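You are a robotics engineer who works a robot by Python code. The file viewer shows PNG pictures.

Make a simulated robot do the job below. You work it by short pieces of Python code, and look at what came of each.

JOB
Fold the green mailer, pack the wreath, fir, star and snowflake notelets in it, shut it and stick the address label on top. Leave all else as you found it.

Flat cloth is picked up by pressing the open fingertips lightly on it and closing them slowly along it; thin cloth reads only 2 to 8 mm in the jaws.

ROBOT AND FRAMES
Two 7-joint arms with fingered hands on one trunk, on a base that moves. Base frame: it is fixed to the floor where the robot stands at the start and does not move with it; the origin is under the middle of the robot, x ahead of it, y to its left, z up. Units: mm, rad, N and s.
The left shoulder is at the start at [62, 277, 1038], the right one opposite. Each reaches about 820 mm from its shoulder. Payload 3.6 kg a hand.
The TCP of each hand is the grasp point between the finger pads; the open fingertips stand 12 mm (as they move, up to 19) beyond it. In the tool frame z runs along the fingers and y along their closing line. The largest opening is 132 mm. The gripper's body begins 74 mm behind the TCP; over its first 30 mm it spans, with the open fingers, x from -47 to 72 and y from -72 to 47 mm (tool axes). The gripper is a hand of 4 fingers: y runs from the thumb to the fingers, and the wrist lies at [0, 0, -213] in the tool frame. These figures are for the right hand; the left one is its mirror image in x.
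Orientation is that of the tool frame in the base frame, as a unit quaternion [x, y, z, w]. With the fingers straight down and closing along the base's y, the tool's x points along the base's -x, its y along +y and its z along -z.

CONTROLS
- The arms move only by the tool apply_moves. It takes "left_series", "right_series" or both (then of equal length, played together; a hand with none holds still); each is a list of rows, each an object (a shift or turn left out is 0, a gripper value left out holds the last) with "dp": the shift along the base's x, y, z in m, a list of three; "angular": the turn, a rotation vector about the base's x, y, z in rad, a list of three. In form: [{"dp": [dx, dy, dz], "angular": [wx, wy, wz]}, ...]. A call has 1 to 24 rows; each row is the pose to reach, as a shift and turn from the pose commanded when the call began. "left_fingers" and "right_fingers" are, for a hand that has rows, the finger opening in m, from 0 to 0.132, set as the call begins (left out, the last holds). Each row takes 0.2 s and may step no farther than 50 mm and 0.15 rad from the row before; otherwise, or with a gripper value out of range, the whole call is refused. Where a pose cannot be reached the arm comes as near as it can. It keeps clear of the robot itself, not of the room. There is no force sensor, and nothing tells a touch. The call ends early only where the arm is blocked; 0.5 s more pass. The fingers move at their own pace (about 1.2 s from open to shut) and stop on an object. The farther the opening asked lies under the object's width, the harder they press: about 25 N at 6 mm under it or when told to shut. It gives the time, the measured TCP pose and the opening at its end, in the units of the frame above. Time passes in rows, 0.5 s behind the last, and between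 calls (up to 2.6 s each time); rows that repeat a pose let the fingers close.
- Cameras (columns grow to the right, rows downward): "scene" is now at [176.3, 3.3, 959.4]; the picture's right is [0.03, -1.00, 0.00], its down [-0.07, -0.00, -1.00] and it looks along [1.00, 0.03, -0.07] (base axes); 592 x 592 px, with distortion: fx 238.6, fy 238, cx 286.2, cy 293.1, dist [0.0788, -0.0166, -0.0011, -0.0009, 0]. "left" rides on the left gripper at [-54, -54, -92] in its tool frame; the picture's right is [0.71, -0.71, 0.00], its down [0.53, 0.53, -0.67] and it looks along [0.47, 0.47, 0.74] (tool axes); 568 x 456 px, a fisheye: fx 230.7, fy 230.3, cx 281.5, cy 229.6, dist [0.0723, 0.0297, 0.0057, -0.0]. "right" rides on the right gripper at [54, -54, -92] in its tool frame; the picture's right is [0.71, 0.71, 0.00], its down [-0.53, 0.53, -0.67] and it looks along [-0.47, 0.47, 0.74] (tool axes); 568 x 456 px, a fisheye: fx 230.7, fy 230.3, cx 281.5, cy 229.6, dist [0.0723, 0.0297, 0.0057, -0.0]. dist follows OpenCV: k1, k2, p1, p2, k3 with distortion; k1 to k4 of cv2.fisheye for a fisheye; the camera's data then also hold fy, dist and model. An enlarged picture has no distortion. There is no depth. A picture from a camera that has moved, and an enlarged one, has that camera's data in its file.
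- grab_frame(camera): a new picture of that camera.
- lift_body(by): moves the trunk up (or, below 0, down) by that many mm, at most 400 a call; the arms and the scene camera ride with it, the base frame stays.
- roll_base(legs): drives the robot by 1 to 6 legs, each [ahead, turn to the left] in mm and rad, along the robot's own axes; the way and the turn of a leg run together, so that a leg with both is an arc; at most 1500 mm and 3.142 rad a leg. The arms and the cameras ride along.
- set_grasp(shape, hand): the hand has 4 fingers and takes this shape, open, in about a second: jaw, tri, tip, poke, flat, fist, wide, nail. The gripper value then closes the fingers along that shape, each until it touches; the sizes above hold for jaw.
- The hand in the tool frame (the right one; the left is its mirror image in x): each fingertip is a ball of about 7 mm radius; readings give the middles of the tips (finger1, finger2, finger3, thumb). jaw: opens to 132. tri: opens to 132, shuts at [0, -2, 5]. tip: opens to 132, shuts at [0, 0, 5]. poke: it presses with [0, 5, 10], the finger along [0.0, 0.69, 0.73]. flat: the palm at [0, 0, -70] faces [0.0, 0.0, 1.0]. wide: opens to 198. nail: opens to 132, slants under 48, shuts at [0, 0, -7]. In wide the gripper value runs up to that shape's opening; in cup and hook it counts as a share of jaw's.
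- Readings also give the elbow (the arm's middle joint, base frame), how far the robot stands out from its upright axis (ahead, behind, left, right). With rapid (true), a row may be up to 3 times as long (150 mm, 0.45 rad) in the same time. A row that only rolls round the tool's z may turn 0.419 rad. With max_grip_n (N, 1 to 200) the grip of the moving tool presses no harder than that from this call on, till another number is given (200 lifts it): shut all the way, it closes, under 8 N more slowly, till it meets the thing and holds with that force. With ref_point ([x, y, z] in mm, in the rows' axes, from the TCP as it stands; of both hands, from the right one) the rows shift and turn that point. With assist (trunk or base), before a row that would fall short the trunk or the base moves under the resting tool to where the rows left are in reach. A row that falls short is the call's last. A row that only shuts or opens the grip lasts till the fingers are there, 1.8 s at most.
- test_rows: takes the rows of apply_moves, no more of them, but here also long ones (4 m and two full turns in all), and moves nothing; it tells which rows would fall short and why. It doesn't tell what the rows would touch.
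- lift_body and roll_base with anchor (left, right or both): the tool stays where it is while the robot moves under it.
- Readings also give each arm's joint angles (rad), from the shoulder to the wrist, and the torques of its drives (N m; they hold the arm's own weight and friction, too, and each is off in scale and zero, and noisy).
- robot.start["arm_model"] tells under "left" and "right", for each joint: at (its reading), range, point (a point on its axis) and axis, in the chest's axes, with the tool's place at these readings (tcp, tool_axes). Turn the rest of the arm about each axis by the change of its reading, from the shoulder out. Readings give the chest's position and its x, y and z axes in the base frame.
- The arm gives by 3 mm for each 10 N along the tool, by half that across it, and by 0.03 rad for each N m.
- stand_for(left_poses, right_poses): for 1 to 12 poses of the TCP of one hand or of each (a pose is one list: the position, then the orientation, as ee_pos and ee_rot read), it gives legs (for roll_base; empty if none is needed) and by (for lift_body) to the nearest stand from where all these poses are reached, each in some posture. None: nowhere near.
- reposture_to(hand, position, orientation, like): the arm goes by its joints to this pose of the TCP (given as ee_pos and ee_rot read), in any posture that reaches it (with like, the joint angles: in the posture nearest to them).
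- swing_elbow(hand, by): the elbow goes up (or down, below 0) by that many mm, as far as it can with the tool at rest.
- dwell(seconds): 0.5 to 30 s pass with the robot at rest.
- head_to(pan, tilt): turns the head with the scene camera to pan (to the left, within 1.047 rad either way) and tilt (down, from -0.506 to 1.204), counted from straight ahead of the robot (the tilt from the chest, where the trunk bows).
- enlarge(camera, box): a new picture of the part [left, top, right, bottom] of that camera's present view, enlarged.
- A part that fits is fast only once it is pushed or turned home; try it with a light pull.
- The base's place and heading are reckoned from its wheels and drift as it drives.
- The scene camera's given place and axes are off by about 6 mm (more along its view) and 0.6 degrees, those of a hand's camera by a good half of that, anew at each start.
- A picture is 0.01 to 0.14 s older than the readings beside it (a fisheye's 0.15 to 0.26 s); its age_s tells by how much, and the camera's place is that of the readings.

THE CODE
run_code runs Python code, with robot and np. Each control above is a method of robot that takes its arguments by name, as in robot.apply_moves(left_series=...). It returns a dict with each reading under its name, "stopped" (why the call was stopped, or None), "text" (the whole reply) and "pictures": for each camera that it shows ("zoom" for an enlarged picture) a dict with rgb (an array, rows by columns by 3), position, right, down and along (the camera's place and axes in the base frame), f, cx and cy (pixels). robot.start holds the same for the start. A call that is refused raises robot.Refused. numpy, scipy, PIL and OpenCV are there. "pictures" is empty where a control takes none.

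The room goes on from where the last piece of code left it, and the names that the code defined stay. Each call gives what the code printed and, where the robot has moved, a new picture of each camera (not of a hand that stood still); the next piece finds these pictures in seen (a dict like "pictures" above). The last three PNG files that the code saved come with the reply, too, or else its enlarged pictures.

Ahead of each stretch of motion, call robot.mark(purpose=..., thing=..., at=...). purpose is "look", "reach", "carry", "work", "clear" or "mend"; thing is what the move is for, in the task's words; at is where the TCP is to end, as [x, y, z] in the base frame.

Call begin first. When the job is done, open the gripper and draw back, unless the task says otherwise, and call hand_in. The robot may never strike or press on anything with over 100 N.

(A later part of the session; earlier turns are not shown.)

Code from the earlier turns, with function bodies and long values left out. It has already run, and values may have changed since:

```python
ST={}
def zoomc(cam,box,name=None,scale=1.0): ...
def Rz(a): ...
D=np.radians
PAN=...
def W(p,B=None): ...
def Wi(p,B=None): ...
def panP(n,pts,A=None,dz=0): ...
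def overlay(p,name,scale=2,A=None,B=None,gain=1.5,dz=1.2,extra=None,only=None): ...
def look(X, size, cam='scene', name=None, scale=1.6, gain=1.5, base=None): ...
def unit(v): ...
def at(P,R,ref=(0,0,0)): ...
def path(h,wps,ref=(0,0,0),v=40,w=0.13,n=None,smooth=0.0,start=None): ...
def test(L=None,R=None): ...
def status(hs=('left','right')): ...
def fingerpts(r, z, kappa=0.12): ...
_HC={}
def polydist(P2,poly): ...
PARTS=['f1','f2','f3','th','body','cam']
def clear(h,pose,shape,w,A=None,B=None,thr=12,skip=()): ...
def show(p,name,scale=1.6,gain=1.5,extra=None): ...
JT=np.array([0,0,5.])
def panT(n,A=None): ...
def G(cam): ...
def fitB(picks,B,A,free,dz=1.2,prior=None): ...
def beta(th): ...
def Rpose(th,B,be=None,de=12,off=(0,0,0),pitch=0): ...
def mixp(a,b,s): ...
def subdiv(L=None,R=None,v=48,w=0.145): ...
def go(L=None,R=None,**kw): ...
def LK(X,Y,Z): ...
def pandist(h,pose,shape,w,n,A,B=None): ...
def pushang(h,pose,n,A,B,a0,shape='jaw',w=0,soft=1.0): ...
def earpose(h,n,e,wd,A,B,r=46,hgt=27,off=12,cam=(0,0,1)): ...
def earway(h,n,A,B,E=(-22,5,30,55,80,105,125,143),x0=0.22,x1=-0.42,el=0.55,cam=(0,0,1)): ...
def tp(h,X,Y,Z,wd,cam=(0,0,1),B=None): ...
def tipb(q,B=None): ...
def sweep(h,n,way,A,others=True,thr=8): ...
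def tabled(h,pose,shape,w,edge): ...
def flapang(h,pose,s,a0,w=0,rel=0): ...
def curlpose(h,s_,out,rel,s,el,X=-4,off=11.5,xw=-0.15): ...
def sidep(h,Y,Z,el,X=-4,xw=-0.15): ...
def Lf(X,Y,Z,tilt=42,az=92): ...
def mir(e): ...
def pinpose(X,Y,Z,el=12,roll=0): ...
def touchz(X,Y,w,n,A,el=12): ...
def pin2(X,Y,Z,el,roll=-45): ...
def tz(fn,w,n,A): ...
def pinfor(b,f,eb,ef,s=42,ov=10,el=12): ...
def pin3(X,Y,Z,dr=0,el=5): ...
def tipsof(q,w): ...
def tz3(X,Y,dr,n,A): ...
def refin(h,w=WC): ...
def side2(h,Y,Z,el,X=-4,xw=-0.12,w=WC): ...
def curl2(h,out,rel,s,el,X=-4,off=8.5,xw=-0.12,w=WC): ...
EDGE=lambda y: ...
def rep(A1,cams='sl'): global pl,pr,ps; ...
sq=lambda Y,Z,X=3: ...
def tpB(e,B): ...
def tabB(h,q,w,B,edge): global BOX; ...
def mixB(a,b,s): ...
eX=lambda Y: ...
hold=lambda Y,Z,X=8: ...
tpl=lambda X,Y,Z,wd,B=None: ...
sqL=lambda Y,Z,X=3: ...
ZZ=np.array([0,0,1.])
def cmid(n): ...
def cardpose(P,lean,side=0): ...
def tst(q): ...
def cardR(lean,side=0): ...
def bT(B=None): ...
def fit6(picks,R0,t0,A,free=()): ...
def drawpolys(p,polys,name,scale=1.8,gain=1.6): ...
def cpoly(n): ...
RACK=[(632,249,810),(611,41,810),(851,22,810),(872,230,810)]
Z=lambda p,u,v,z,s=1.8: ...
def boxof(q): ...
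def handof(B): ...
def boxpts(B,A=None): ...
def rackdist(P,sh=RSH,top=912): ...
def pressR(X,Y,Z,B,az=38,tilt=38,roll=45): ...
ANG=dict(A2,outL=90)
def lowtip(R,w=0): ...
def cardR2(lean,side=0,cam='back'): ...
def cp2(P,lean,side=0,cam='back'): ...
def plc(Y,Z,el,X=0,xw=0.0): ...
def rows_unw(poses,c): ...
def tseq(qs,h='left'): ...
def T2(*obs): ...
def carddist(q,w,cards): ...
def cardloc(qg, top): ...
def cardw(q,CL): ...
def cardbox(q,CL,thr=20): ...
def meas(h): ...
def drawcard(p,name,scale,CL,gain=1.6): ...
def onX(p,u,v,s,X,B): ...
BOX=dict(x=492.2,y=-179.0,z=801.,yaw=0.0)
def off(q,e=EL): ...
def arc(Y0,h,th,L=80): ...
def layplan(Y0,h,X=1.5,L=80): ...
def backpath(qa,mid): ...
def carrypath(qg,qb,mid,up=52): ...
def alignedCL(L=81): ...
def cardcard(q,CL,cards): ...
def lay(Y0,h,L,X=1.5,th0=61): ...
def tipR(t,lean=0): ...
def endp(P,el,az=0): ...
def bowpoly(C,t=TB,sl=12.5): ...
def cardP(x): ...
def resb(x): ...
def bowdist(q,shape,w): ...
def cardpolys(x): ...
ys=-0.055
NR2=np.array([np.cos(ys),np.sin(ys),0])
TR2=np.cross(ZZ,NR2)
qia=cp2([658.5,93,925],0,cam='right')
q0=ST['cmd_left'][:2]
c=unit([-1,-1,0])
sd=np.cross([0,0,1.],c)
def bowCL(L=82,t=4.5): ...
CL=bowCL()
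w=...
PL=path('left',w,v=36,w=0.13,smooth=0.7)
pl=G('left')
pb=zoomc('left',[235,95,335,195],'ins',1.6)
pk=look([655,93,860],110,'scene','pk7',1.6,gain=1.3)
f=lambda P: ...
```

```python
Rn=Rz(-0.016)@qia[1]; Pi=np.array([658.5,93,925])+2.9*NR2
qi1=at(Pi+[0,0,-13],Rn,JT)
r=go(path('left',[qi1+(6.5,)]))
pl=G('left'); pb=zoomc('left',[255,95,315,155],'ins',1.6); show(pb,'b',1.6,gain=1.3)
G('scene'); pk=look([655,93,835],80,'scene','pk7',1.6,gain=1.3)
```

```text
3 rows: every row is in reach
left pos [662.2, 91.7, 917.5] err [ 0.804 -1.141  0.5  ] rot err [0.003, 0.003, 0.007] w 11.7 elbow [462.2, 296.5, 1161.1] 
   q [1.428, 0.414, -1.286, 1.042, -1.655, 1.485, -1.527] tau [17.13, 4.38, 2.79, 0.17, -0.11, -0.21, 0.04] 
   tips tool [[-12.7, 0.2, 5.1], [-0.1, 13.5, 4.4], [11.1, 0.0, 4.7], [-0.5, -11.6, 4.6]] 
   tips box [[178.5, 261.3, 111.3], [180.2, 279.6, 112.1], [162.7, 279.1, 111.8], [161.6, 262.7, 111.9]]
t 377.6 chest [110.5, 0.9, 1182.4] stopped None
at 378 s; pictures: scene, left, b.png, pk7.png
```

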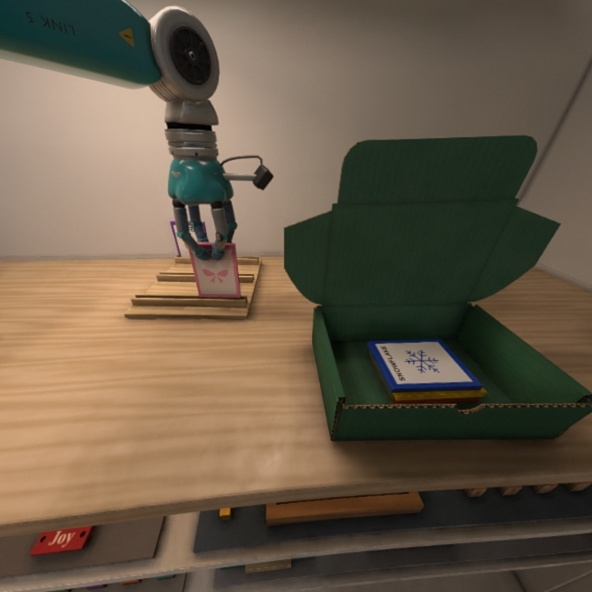

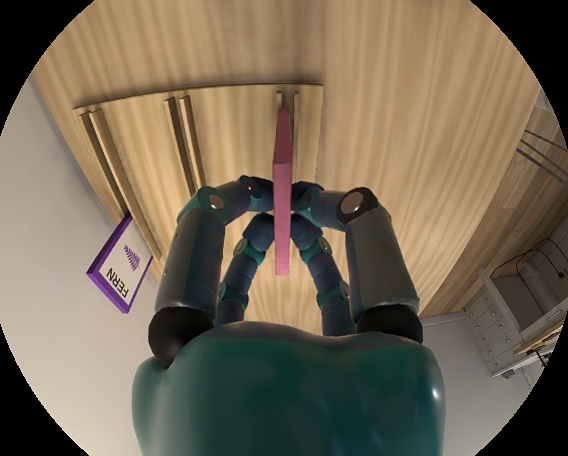

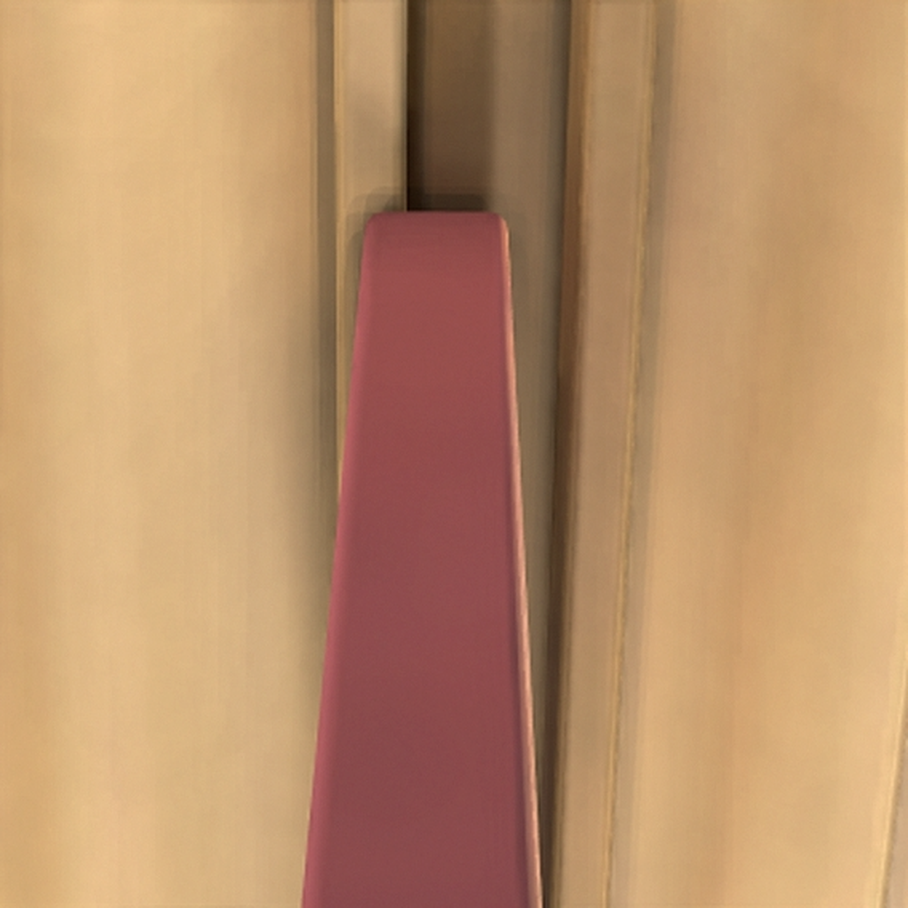

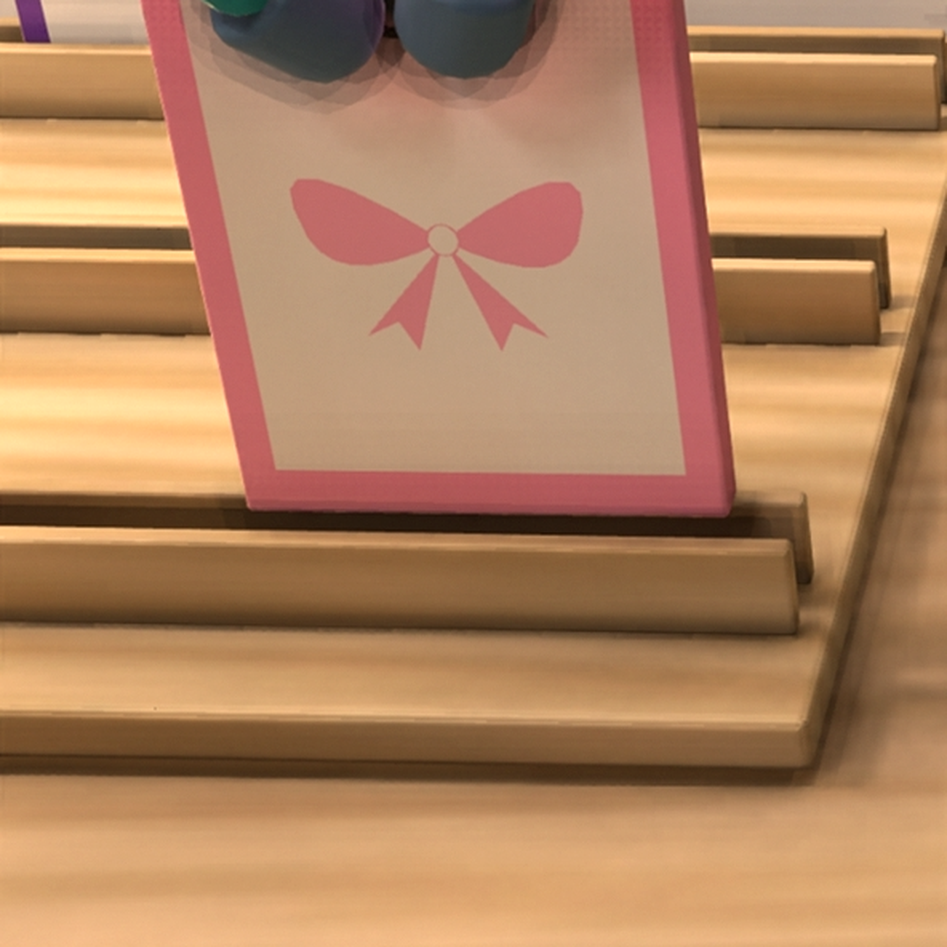

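```python
Pi=Pi-2.4*NR2; qi1=at(Pi+[0,0,-13],Rn,JT)
r=go([qi1])
pl=G('left'); pb=zoomc('left',[255,95,315,155],'ins',1.6); show(pb,'b',1.6,gain=1.3)
```

```text
1 rows: every row is in reach
left pos [658.1, 91.1, 918.4] err [-0.899 -1.873  1.4  ] rot err [-0.0, 0.004, 0.007] w 11.6 elbow [461.4, 298.8, 1161.5] 
   q [1.426, 0.421, -1.288, 1.059, -1.656, 1.484, -1.517] tau [17.07, 4.4, 3.04, -0.2, -0.05, -0.08, 0.03] 
   tips tool [[-12.7, 0.2, 5.1], [-0.1, 13.5, 4.4], [11.1, 0.0, 4.7], [-0.5, -11.6, 4.6]] 
   tips box [[174.4, 260.7, 112.3], [176.1, 278.9, 113.0], [158.5, 278.4, 112.7], [157.5, 262.1, 112.8]]
t 378.0 chest [110.4, 1.0, 1182.4] stopped None
at 378 s; pictures: scene, b.png
```

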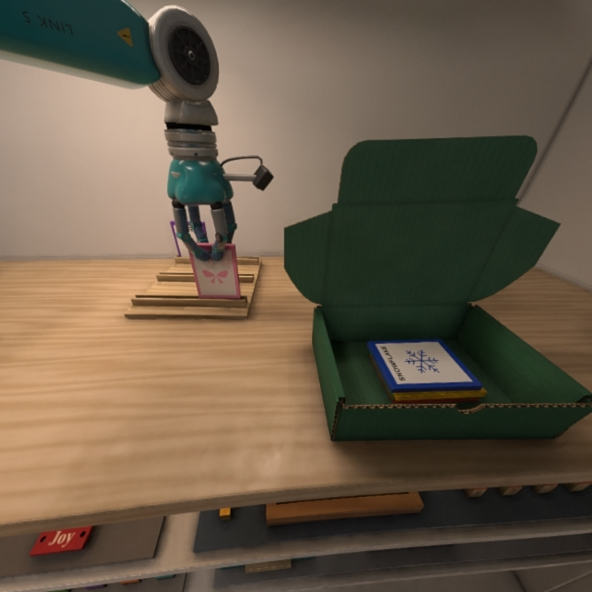

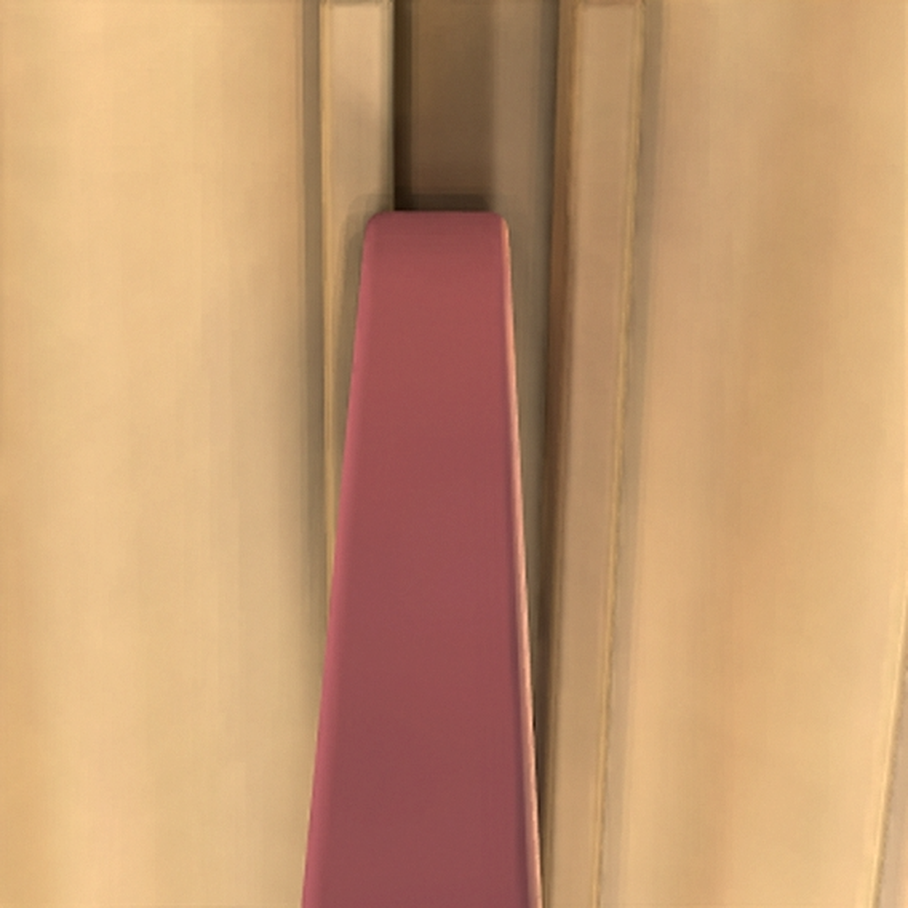

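```python
pl=G('left'); pb=zoomc('left',[255,95,315,155],'ins',1.6); show(pb,'b',1.6,gain=1.3); print(pl['position'],pl.get('age_s'))
```

```text
[ 655.258   16.676 1011.881] 0.221
at 378 s; pictures: b.png
```

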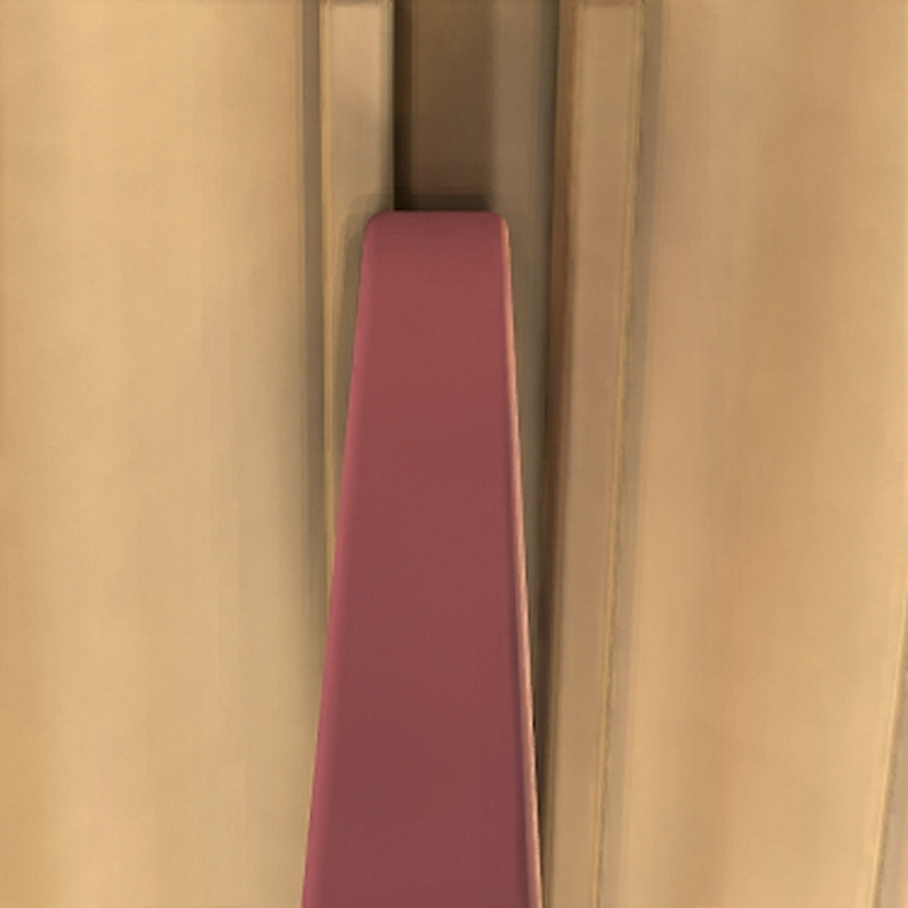

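```python
r=robot.dwell(seconds=0.5); ST['r']=r; print(r['left_ee_pos'])
pl=G('left'); pb=zoomc('left',[255,95,315,155],'ins',1.6); show(pb,'b',1.6,gain=1.3)
```

```text
[658.3, 91.4, 918.3]
at 379 s; pictures: scene, b.png
```

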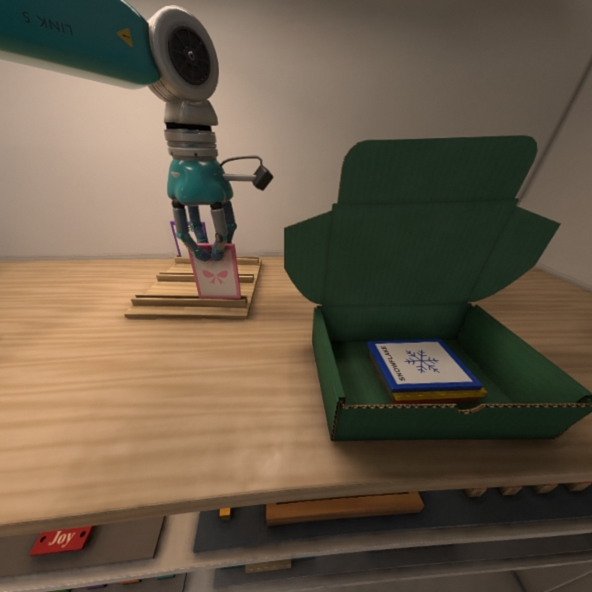

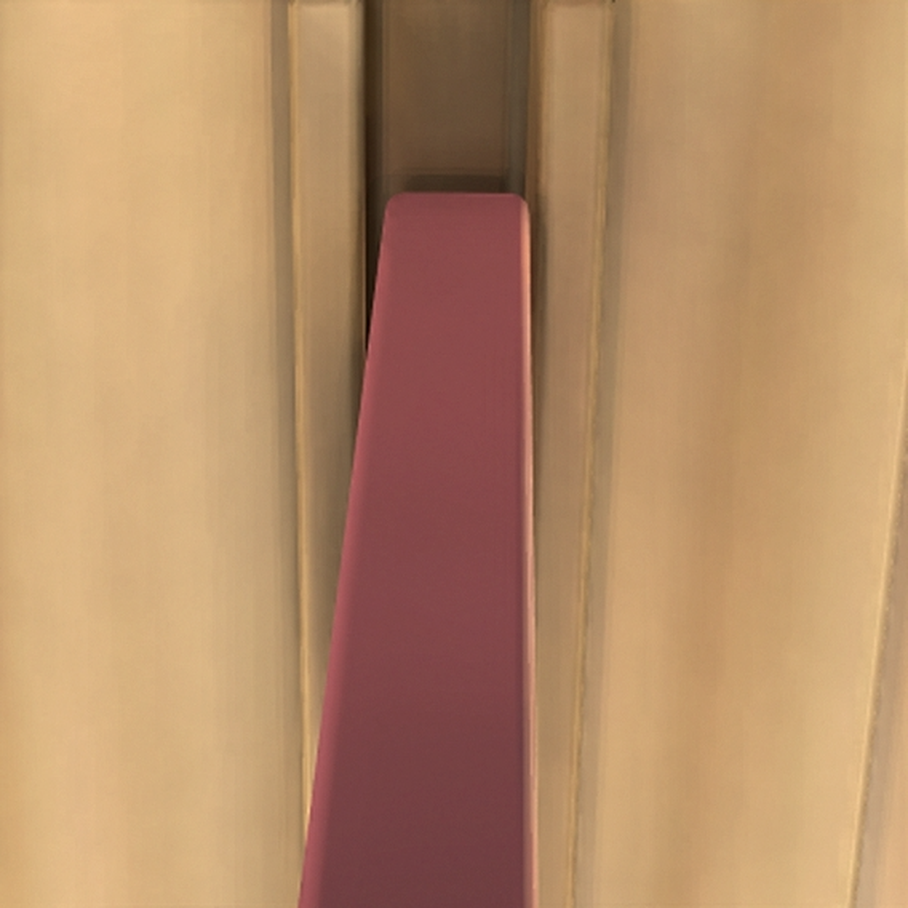

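```python
Pi=Pi+0.5*NR2; qi2=at(Pi+[0,0,-22],Rn,JT)
r=go(path('left',[qi2+(3,)]))
pl=G('left'); pb=zoomc('left',[255,95,315,155],'ins',1.6); show(pb,'b',1.6,gain=1.3)
G('scene'); pk=look([655,93,835],80,'scene','pk7',1.6,gain=1.3)
```

```text
4 rows: every row is in reach
left pos [659.1, 93.4, 908.8] err [-0.398  0.455  0.8  ] rot err [-0.0, 0.004, 0.005] w 11.6 elbow [457.5, 299.4, 1157.7] 
   q [1.414, 0.417, -1.293, 1.056, -1.663, 1.471, -1.52] tau [17.69, 4.36, 3.06, 0.04, 0.02, -0.04, 0.02] 
   tips tool [[-12.7, 0.2, 5.1], [-0.1, 13.5, 4.4], [11.1, 0.0, 4.7], [-0.5, -11.6, 4.6]] 
   tips box [[175.4, 263.0, 102.7], [177.1, 281.2, 103.4], [159.6, 280.7, 103.1], [158.5, 264.4, 103.2]]
t 380.2 chest [110.5, 0.9, 1182.4] stopped None
at 380 s; pictures: scene, left, b.png, pk7.png
```

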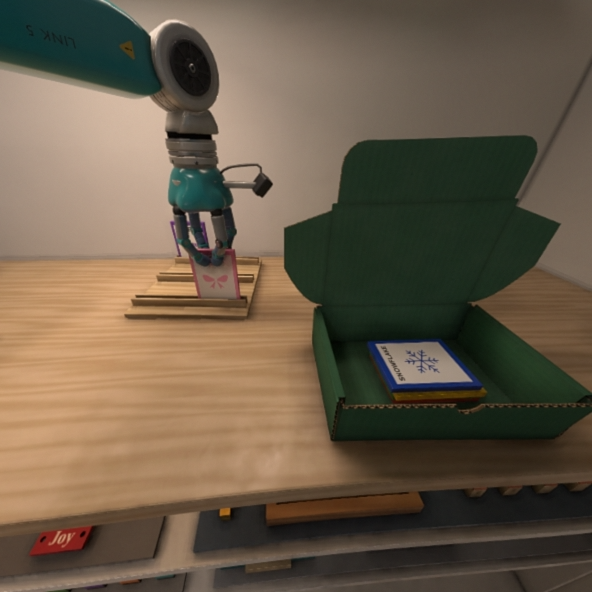

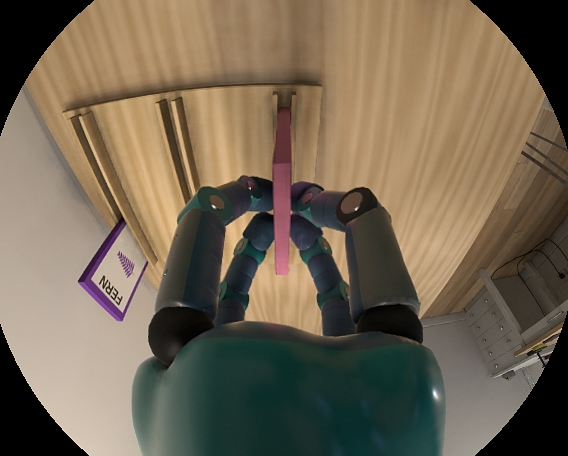

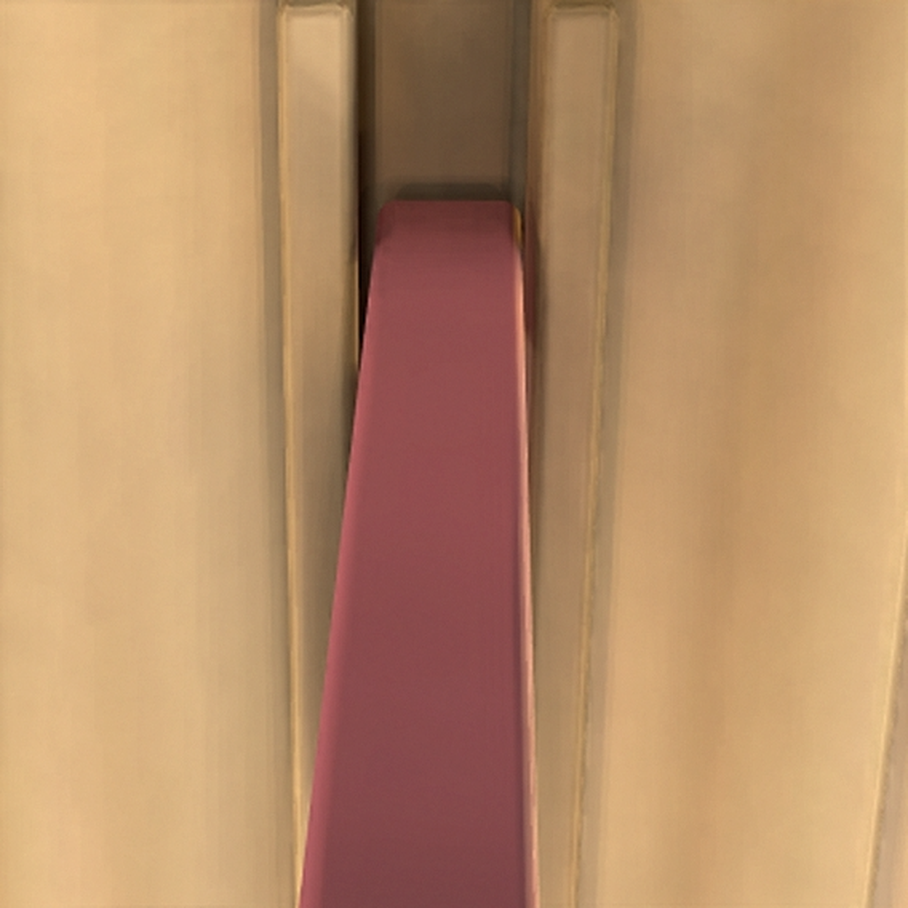

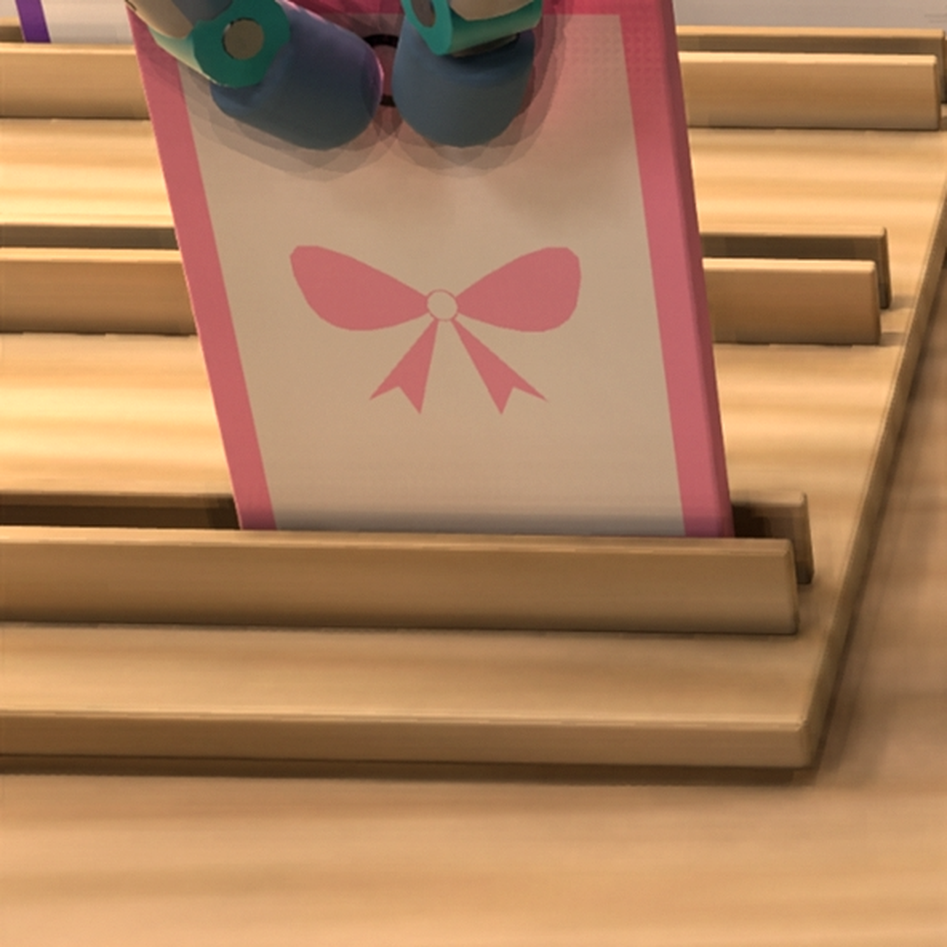

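```python
qi3=at(Pi+[0,0,-34],Rn,JT)
r=go(path('left',[qi3+(4,)]),quiet=True); print(r['left_ee_pos'],qi3[0])
robot.mark(purpose='clear',thing='bow notelet',at=qi3[0].round().tolist())
r=go([qi3,qi3],lf=44,max_grip_n=200)
G('scene'); pk=look([700,130,860],170,'scene','pk7',1.6,gain=1.3); drawpolys(pk,[RACK,cpoly('bow'),cpoly('fern')],'a',1.6,1.3)
```

```text
3 rows: every row is in reach
[658.5, 92.6, 899.8] [659.498  92.945 896.   ]
2 rows: every row is in reach
left pos [659.0, 92.3, 897.1] err [-0.498 -0.645  1.1  ] rot err [0.002, 0.005, 0.007] w 46.1 elbow [457.0, 294.1, 1149.4] 
   q [1.398, 0.405, -1.302, 1.037, -1.672, 1.452, -1.527] tau [17.21, 3.9, 2.84, -0.05, -0.04, -0.09, 0.01] 
   tips tool [[-29.6, -0.4, 3.9], [-0.1, 28.7, 4.9], [28.4, -0.1, 5.2], [-0.5, -28.9, 5.6]] 
   tips box [[186.0, 248.8, 92.0], [188.4, 290.2, 91.1], [147.9, 292.6, 91.1], [145.4, 251.9, 90.6]]
t 382.6 chest [110.4, 0.9, 1182.4] stopped None
at 383 s; pictures: scene, left, pk7.png, a.png
```

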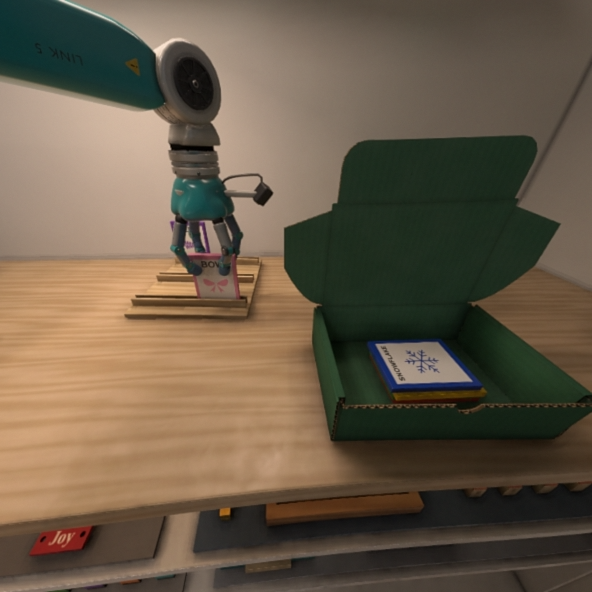

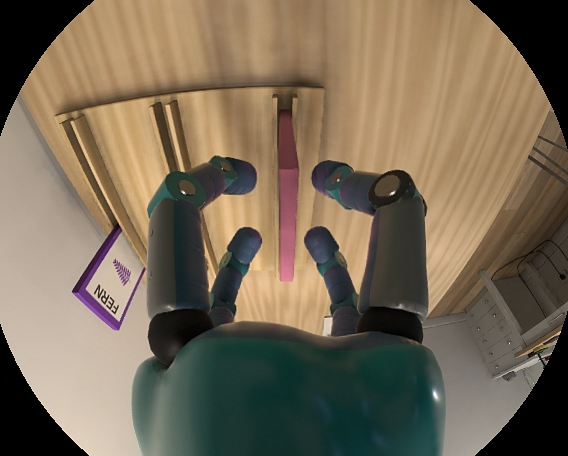

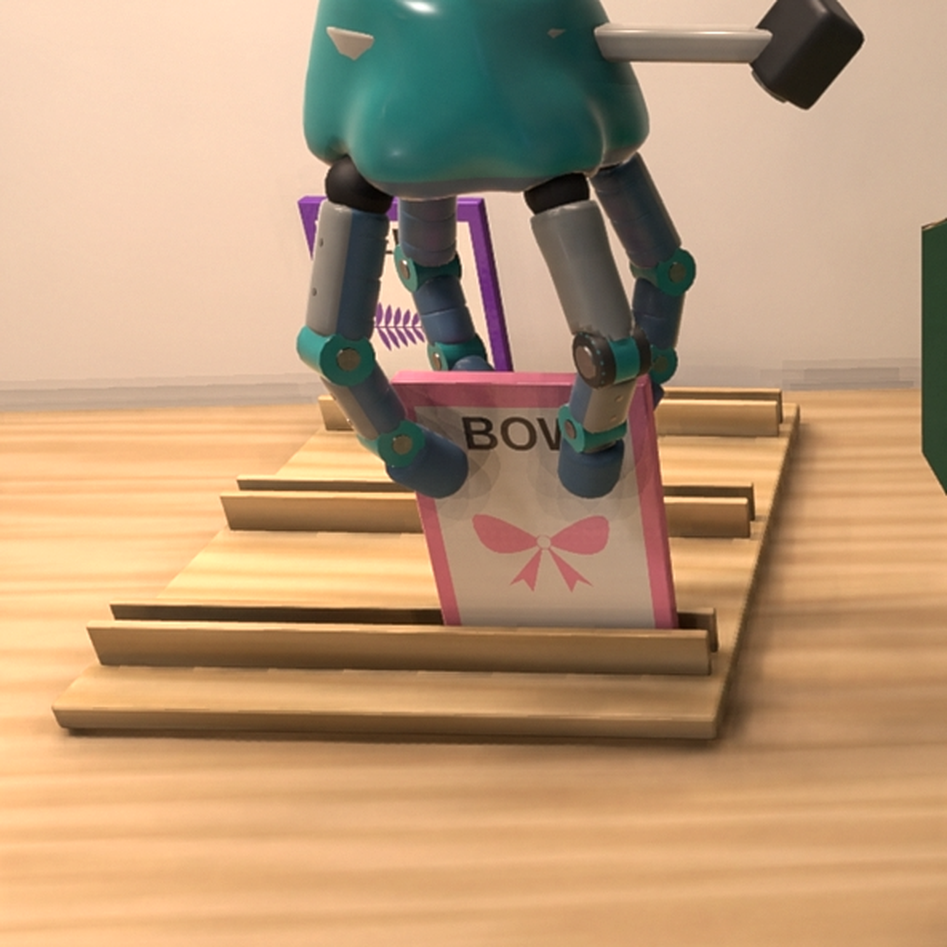

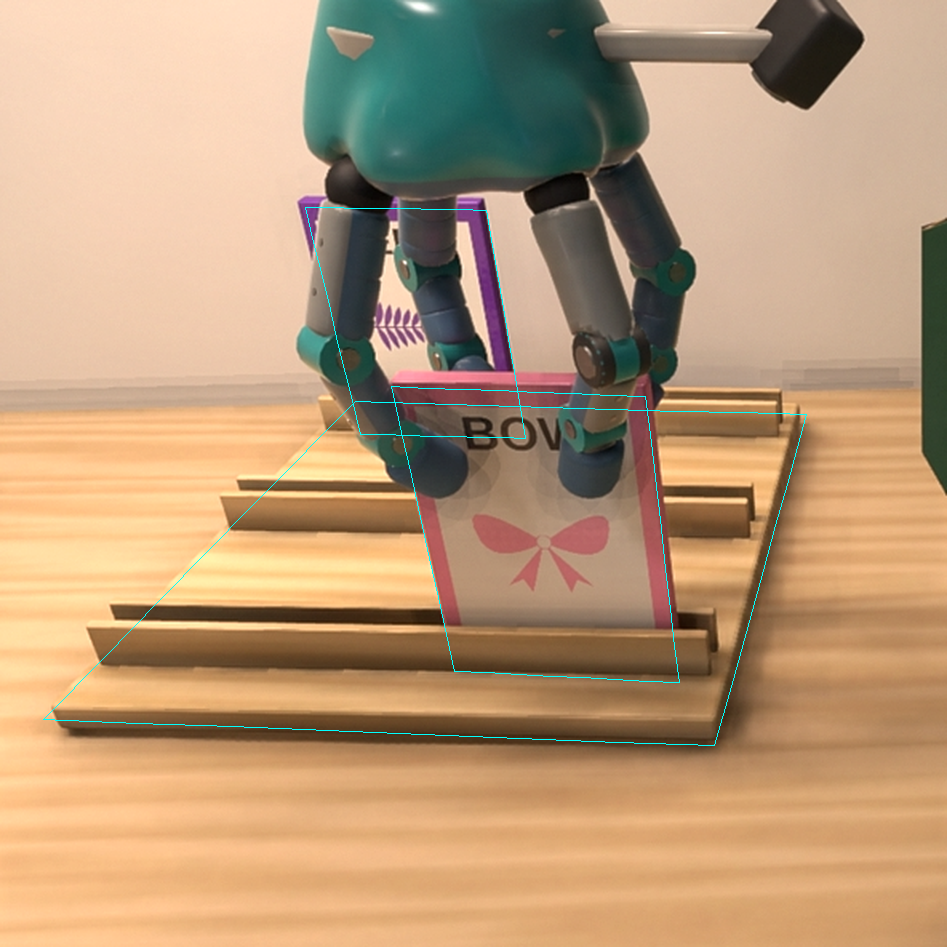

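```python
p2=G('scene'); pr=G('right')
pa=look(W([76,120,130]),170,'scene','fl',1.6,gain=2.0); pb=look(W([76,-120,130]),170,'scene','fr',1.6,gain=2.0)
overlay(dict(pr,rgb=pr['rgb'].astype(float)),'r',1.6,gain=2,only=['base','back','front','lid','outR','dR','tuck'],dz=0)
print(BOX,ANG)
```

```text
{'x': 492.2, 'y': -179.0, 'z': 801.0, 'yaw': 0.0} {'base': 0.0, 'front': 86.5, 'back': 86, 'lid': 4.5, 'tuck': 0.0, 'efL': 90, 'ebL': 90, 'outL': 90, 'spL': 90, 'inL': 90, 'dL': 0.0, 'efR': 90, 'ebR': 90, 'outR': 90, 'spR': 90, 'inR': 90, 'dR': np.float64(4.623766380136906)}
at 383 s; pictures: fl.png, fr.png, r.png
```

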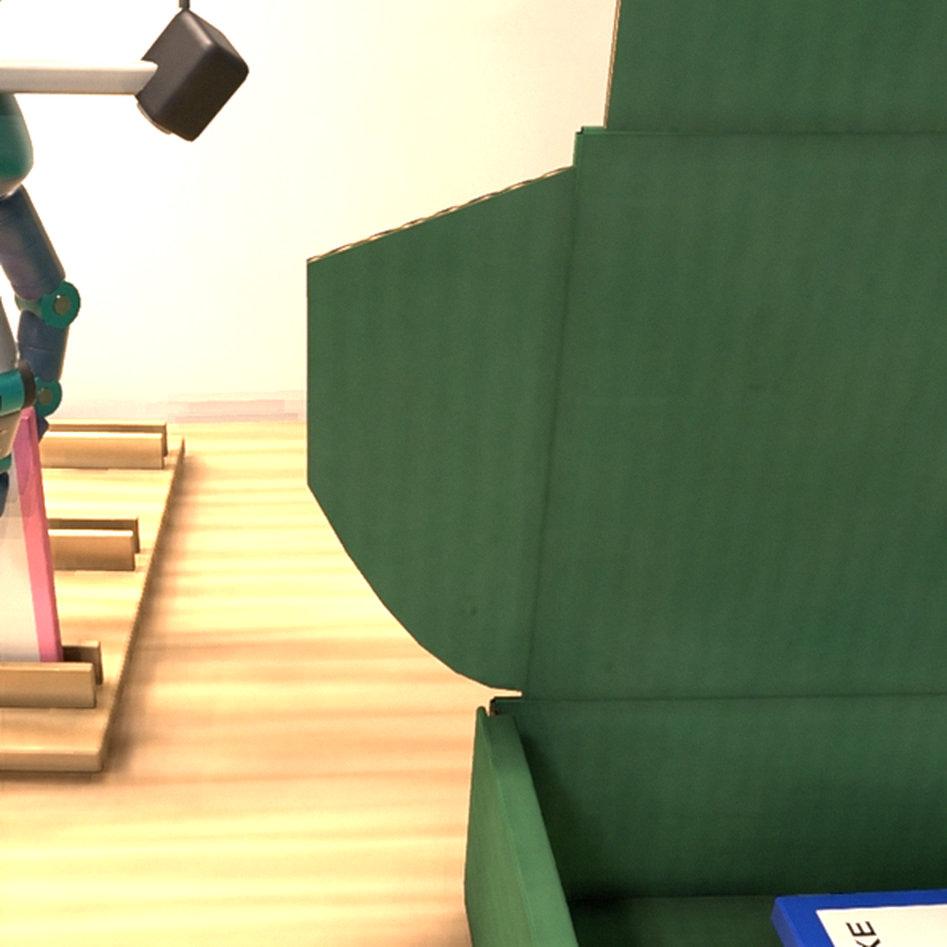

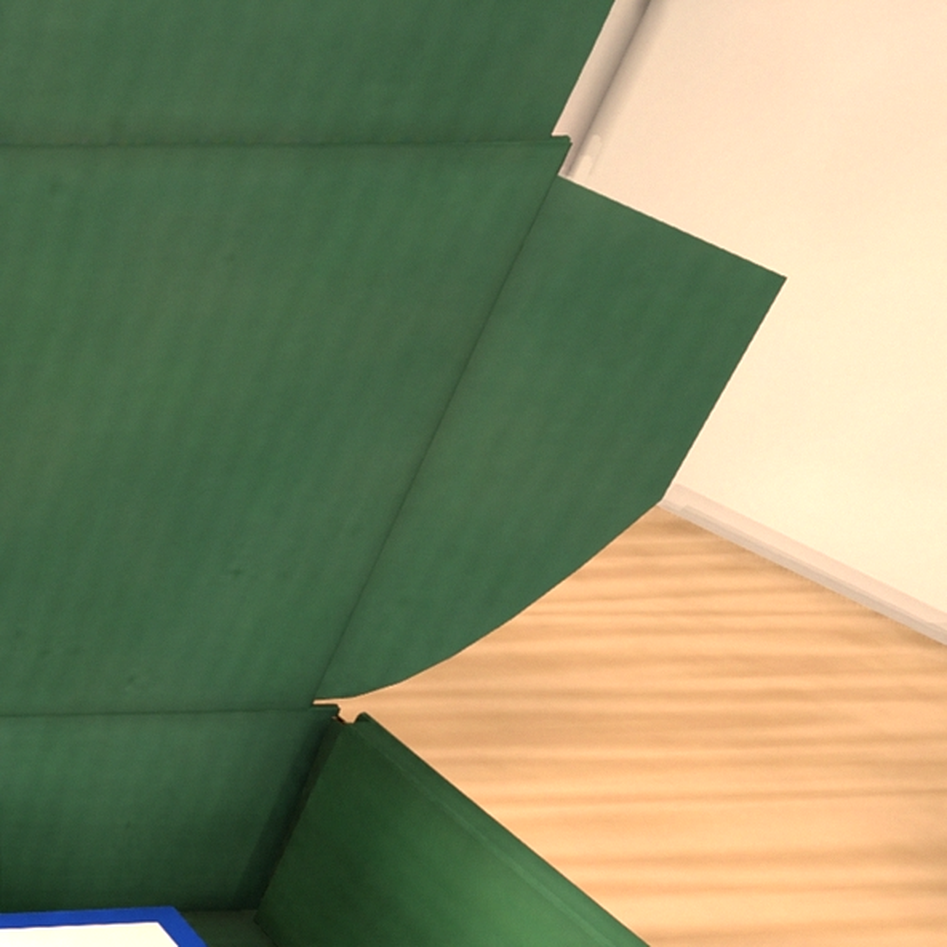

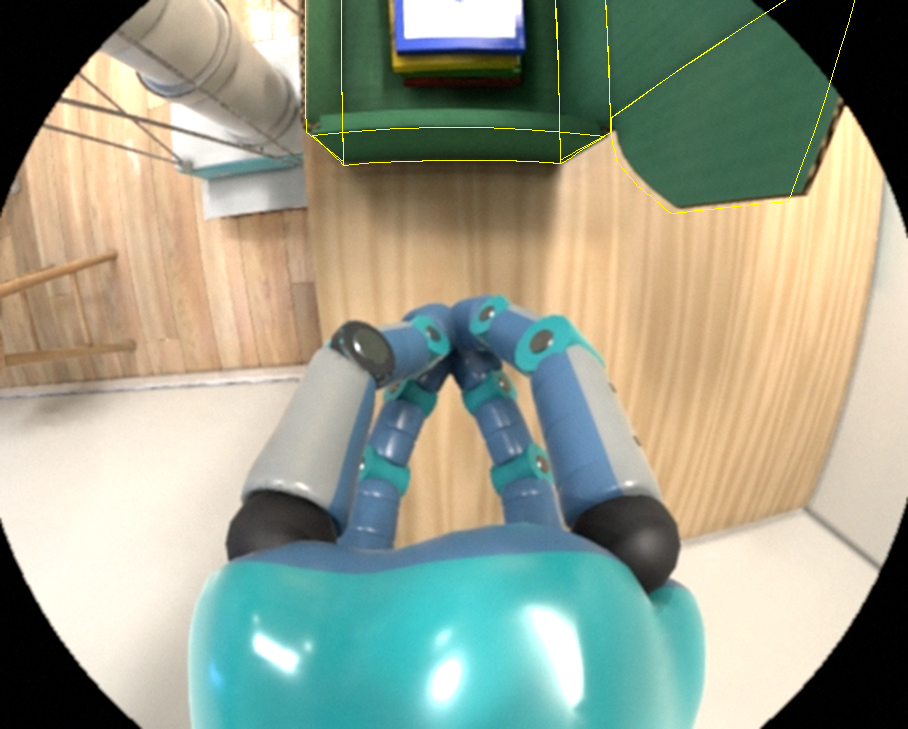

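```python
picks=[(pa,307,263,1.6,'dL',(249.5,158),1),(pa,307,484,1.6,'dL',(198,158),1),(pa,577,133,1.6,'lid',(276,102.8),1),(pa,492,702,1.6,'back',(137.4,110.5),1),(pa,480,710,1.6,'outL',(72.5,179),0),
(pb,787,278,1.6,'dR',(249.5,-158),1),(pb,661,502,1.6,'dR',(198,-158),1),(pb,572,142,1.6,'lid',(276,-102.8),1),(pb,339,709,1.6,'back',(137.4,-110.5),1),(pb,364,714,1.6,'outR',(72.5,-179),0),
(pr,674,209,1.6,'dR',(198,-158),1),(pr,805,194,1.6,'dR',(249.5,-158),1),(pr,344,163,1.6,'base',(-73,-114),-1),(pr,560,162,1.6,'base',(73,-114),-1),
(p2,598,792,1.8,'base',(-73,114),-1),(p2,1003,786,1.8,'base',(-73,-114),-1),(p2,843,738,1.8,'front',(-125,0),0)]
B2,A2=fitB(picks,BOX,ANG,['x','y','z','yaw','lid','back','front','dL','dR'])
```

```text
{'x': 491.9, 'y': -177.9, 'z': 801.9, 'yaw': 0.0039, 'lid': 1.8, 'back': 87.1, 'front': 85.9, 'dL': -1.5, 'dR': 5.3} res mm [0.4 0.3 0.9 0.4 1.9 1.6 1.9 0.6 1.3 2.  1.  2.6 2.  1.7 2.1 2.2 2.7]
at 383 s; pictures: none, as the robot has not moved
```

```python
BOX=dict(x=492.0,y=-178.4,z=801.3,yaw=0.002); ANG.update(back=86.8,front=86,lid=2.2,dL=-1.5,dR=5.3)
def AA(phi,th,tau=0,thR=None): return dict(ANG,lid=180-ANG['back']-phi,dL=th,dR=th if thR is None else thR,tuck=tau)
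def fine(h,shape,w):
    key=(h,shape,round(w),'f')
    if key not in _HC:
        sx=1 if h=='right' else -1; f=fingerpts(w/2+6.3,5.2); S=[]
        for k,d in enumerate([(sx,0),(0,1),(-sx,0),(0,-1)]):
            for a,b,rad in zip(f[:-1],f[1:],(8.5,7.5,7.2)):
                for t in np.linspace(0,1,25): p=a+t*(b-a); S.append([d[0]*p[0],d[1]*p[0],p[1],rad,k])
        _HC[key]=np.array(S)
    return _HC[key]
def closest2d(P,poly):
    poly=np.array(poly,float); d=polydist(P,poly); out=P.copy()
    for i in np.where(d>1e-9)[0]:
        a=poly; b=np.roll(poly,-1,0); t=np.clip(((P[i]-a)*(b-a)).sum(1)/((b-a)**2).sum(1),0,1); C=a+t[:,None]*(b-a); out[i]=C[np.linalg.norm(C-P[i],axis=1).argmin()]
    return out
def contact(h,q,w,n,A):
    S=fine(h,'jaw',w); P=Wi(S[:,:3]@q[1].T+q[0]); R,t=panT(n,A); Pl=(P-t)@R
    d=np.hypot(polydist(Pl[:,:2],PAN[n][3]),Pl[:,2])-S[:,3]-1.3; i=d.argmin(); c=np.r_[closest2d(Pl[i:i+1,:2],PAN[n][3])[0],0]
    nv=bT()[0]@R@unit(Pl[i]-c); return d[i],c,nv,int(S[i,4]),i%75
def roll(h,q,w,n,As):
    out=[q]
    for A0,A1 in zip(As[:-1],As[1:]):
        d,c,nv,k,j=contact(h,q,w,n,A0); cs=c+1.3*(panT(n,A0)[0].T@bT()[0].T@nv)
        q=(q[0]+W(panP(n,[cs],A1))[0]-W(panP(n,[cs],A0))[0],q[1])
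        for _ in range(2): d,c,nv,k,j=contact(h,q,w,n,A1); q=(q[0]-d*nv,q[1])
        out.append(q)
    return out
def flapR(h,a=30,el=20):
    sy=1 if h=='left' else -1; return tp(h,0,0,0,(-np.sin(D(a))*np.cos(D(el)),sy*np.cos(D(a))*np.cos(D(el)),np.sin(D(el))))[1]
seqA=[AA(80,3),AA(84,10),AA(90,19),AA(94,28)]+[AA(95,t) for t in range(34,96,6)]+[AA(95,96)]
seqB=[AA(p,96) for p in range(95,34,-5)]
def dens(seq,k=4): return [mixB(a,b,s) for a,b in zip(seq[:-1],seq[1:]) for s in np.arange(k)/k]+[seq[-1]]
FL={}
for h,n,sy in (('left','dL',1),('right','dR',-1)):
    A0=seqA[0]; e=panP(n,[(137.4+100,sy*158)],A0)[0]; R=flapR(h)
    q=at(W(e+[21,sy*6,2]),R,JT)
    for _ in range(5): d,c,nv,k,j=contact(h,q,0,n,A0); q=(q[0]-d/max(abs(nv[1]),.3)*np.array([0,sy,0]),R)
    a=roll(h,q,0,n,dens(seqA))[::4]; b=roll(h,a[-1],0,n,dens(seqB))[::4]; FL[h]=(a,b)
    for A,q in list(zip(seqA+seqB,a+b))[::2]:
        d,c,nv,k,j=contact(h,q,0,n,A); print(h[0],round(180-A['back']-A['lid']),A['dL'],tipb(q).round(1),'r,d',round(c[0]-137.4),round(abs(c[1])-102.8),'n',nv.round(2),PARTS[k],j,clear(h,q,'jaw',0,A,thr=12,skip=(n,)))
```

```text
l 80 3 [ 76.4 159.1 165.3] r,d 95 55 n [0.51 0.86 0.09] f3 57 {}
l 90 19 [ 78.3 156.6 167.3] r,d 113 53 n [0.74 0.44 0.51] th 54 {}
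l 95 34 [ 75.8 150.7 169.4] r,d 113 52 n [0.65 0.62 0.45] th 54 {}
l 95 46 [ 67.5 144.  170.1] r,d 114 50 n [0.6  0.75 0.26] th 56 {}
l 95 58 [ 60.9 136.  170.7] r,d 114 48 n [0.48 0.87 0.15] th 57 {}
l 95 70 [ 56.3 127.2 171.1] r,d 115 46 n [ 0.34  0.94 -0.03] th 59 {}
l 95 82 [ 54.2 119.9 171.3] r,d 108 35 n [ 0.14  0.99 -0.01] th 74 {}
l 95 94 [ 53.7 112.6 171.3] r,d 108 34 n [-0.07  1.    0.01] th 74 {}
l 95 96 [ 53.8 111.4 171.3] r,d 108 34 n [-0.11  0.99  0.01] th 74 {}
l 85 96 [ 35.  111.4 165.4] r,d 108 34 n [-0.11  0.99 -0.01] th 74 {}
l 75 96 [ 17.5 111.4 156.4] r,d 108 34 n [-0.1   0.99 -0.03] th 74 {}
l 65 96 [  1.9 111.4 144.5] r,d 108 34 n [-0.1   0.99 -0.04] th 74 {}
l 55 96 [-11.5 111.4 130. ] r,d 108 34 n [-0.09  0.99 -0.06] th 74 {}
l 45 96 [-22.2 111.4 113.4] r,d 108 34 n [-0.08  0.99 -0.07] th 74 {}
l 35 96 [-29.8 111.4  95.1] r,d 108 34 n [-0.06  0.99 -0.09] th 74 {}
r 80 3 [  76.5 -159.1  165.3] r,d 95 55 n [ 0.52 -0.85  0.09] f3 57 {}
r 90 19 [  78.3 -156.5  167.3] r,d 113 53 n [ 0.75 -0.43  0.51] th 54 {}
r 95 34 [  75.8 -150.7  169.4] r,d 113 52 n [ 0.65 -0.61  0.45] th 54 {}
r 95 46 [  67.5 -144.   170.1] r,d 114 50 n [ 0.61 -0.75  0.26] th 56 {}
r 95 58 [  60.9 -136.   170.7] r,d 114 48 n [ 0.48 -0.86  0.15] th 57 {}
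r 95 70 [  56.4 -127.2  171.1] r,d 115 46 n [ 0.34 -0.94 -0.03] th 59 {}
r 95 82 [  54.3 -119.9  171.3] r,d 108 35 n [ 0.14 -0.99 -0.01] th 74 {}
r 95 94 [  53.7 -112.6  171.3] r,d 108 34 n [-0.07 -1.    0.01] th 74 {}
r 95 96 [  53.8 -111.4  171.3] r,d 108 34 n [-0.1  -0.99  0.01] th 74 {}
r 85 96 [  35.  -111.4  165.4] r,d 108 34 n [-0.1  -0.99 -0.01] th 74 {}
r 75 96 [  17.6 -111.4  156.4] r,d 108 34 n [-0.1  -0.99 -0.03] th 74 {}
r 65 96 [   1.9 -111.4  144.5] r,d 108 34 n [-0.09 -0.99 -0.04] th 74 {}
r 55 96 [ -11.5 -111.4  130. ] r,d 108 34 n [-0.08 -0.99 -0.06] th 74 {}
r 45 96 [ -22.2 -111.4  113.4] r,d 108 34 n [-0.07 -0.99 -0.07] th 74 {}
r 35 96 [ -29.8 -111.4   95.2] r,d 108 34 n [-0.06 -0.99 -0.09] th 74 {}
at 383 s; pictures: none, as the robot has not moved
```

```python
import inspect
print(PARTS,JT)
for n in PAN: print(n,PAN[n])
status()
```

```text
['f1', 'f2', 'f3', 'th', 'body', 'cam'] [0. 0. 5.]
base (None, None, None, [(-72, 113), (72, 113), (72, -113), (-72, -113)])
front ('base', (-72, 0), (0, 1, 0), [(-72, 110.5), (-135.7, 110.5), (-135.7, 11), (-125, 0), (-135.7, -11), (-135.7, -110.5), (-72, -110.5)])
back ('base', (72, 0), (0, -1, 0), [(72, 110.5), (137.4, 110.5), (137.4, -110.5), (72, -110.5)])
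lid ('back', (137.4, 0), (0, -1, 0), [(137.4, 102.8), (276, 102.8), (276, -102.8), (137.4, -102.8)])
tuck ('lid', (276, 0), (0, -1, 0), [(276, 98), (310, 98), (328, 91), (335, 74), (335, -74), (328, -91), (310, -98), (276, -98)])
efL ('front', (0, 110.5), (1, 0, 0), [(-74, 110.5), (-74, 173), (-78, 177), (-118.4, 177), (-131, 151.5), (-133.5, 110.5)])
ebL ('back', (0, 110.5), (1, 0, 0), [(74, 110.5), (74, 173), (78, 177), (118.4, 177), (131.5, 152), (134.5, 110.5)])
outL ('base', (0, 113), (1, 0, 0), [(-72, 113), (-72, 179), (72.5, 179), (72.5, 113)])
spL ('outL', (0, 179), (1, 0, 0), [(-68, 179), (-68, 185), (68, 185), (68, 179)])
inL ('spL', (0, 185), (1, 0, 0), [(-68, 185), (-65, 247.7), (-51, 247.7), (-50, 250.3), (-25, 250.3), (-24, 247.7), (24, 247.7), (25, 250.3), (50, 250.3), (51, 247.7), (65, 247.7), (68, 185)])
dL ('lid', (0, 102.8), (1, 0, 0), [(138.5, 102.8), (141, 116), (149, 128.7), (171, 144), (198, 158), (249.5, 158), (268, 102.8)])
efR ('front', (0, -110.5), (-1, 0, 0), [(-74, -110.5), (-74, -173), (-78, -177), (-118.4, -177), (-131, -151.5), (-133.5, -110.5)])
ebR ('back', (0, -110.5), (-1, 0, 0), [(74, -110.5), (74, -173), (78, -177), (118.4, -177), (131.5, -152), (134.5, -110.5)])
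outR ('base', (0, -113), (-1, 0, 0), [(-72, -113), (-72, -179), (72.5, -179), (72.5, -113)])
spR ('outR', (0, -179), (-1, 0, 0), [(-68, -179), (-68, -185), (68, -185), (68, -179)])
inR ('spR', (0, -185), (-1, 0, 0), [(-68, -185), (-65, -247.7), (-51, -247.7), (-50, -250.3), (-25, -250.3), (-24, -247.7), (24, -247.7), (25, -250.3), (50, -250.3), (51, -247.7), (65, -247.7), (68, -185)])
dR ('lid', (0, -102.8), (-1, 0, 0), [(138.5, -102.8), (141, -116), (149, -128.7), (171, -144), (198, -158), (249.5, -158), (268, -102.8)])
left pos [659.0, 92.3, 897.1] err [-0.498 -0.645  1.1  ] rot err [0.002, 0.005, 0.007] w 46.1 elbow [457.0, 294.1, 1149.4] 
   q [1.398, 0.405, -1.302, 1.037, -1.672, 1.452, -1.527] tau [17.21, 3.9, 2.84, -0.05, -0.04, -0.09, 0.01] 
   tips tool [[-29.6, -0.4, 3.9], [-0.1, 28.7, 4.9], [28.4, -0.1, 5.2], [-0.5, -28.9, 5.6]] 
   tips box [[186.7, 247.8, 91.7], [189.2, 289.2, 90.8], [148.7, 291.7, 90.8], [146.1, 251.0, 90.3]]
right pos [479.6, -385.9, 934.9] err [-0.4 -0.9 -0.1] rot err [0.001, -0.006, 0.0] w 0.0 elbow [206.1, -587.2, 1187.7] 
   q [0.459, 1.573, -0.621, 1.955, 1.892, -1.133, 1.196] tau [8.96, 12.09, 7.04, -1.19, 0.29, 0.15, -0.1] 
   tips tool [[6.8, -0.4, 4.9], [0.9, 5.2, 5.9], [-6.6, 0.3, 6.5], [0.1, -4.8, 6.0]] 
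   tips box [[-8.0, -200.9, 131.4], [-8.2, -207.9, 127.2], [-16.9, -209.2, 125.5], [-15.8, -201.8, 129.4]]
t 382.6 chest [110.4, 0.9, 1182.4] stopped None
at 383 s; pictures: none, as the robot has not moved
```

```python
from PIL import Image
p=G('scene'); Image.fromarray(p['rgb']).resize((1184,1184),Image.LANCZOS).save('s.png')
p=G('right'); Image.fromarray(p['rgb']).resize((1136,912),Image.LANCZOS).save('r.png')
p=G('left'); Image.fromarray(p['rgb']).resize((1136,912),Image.LANCZOS).save('l.png')
```

```text
at 383 s; pictures: s.png, r.png, l.png
```

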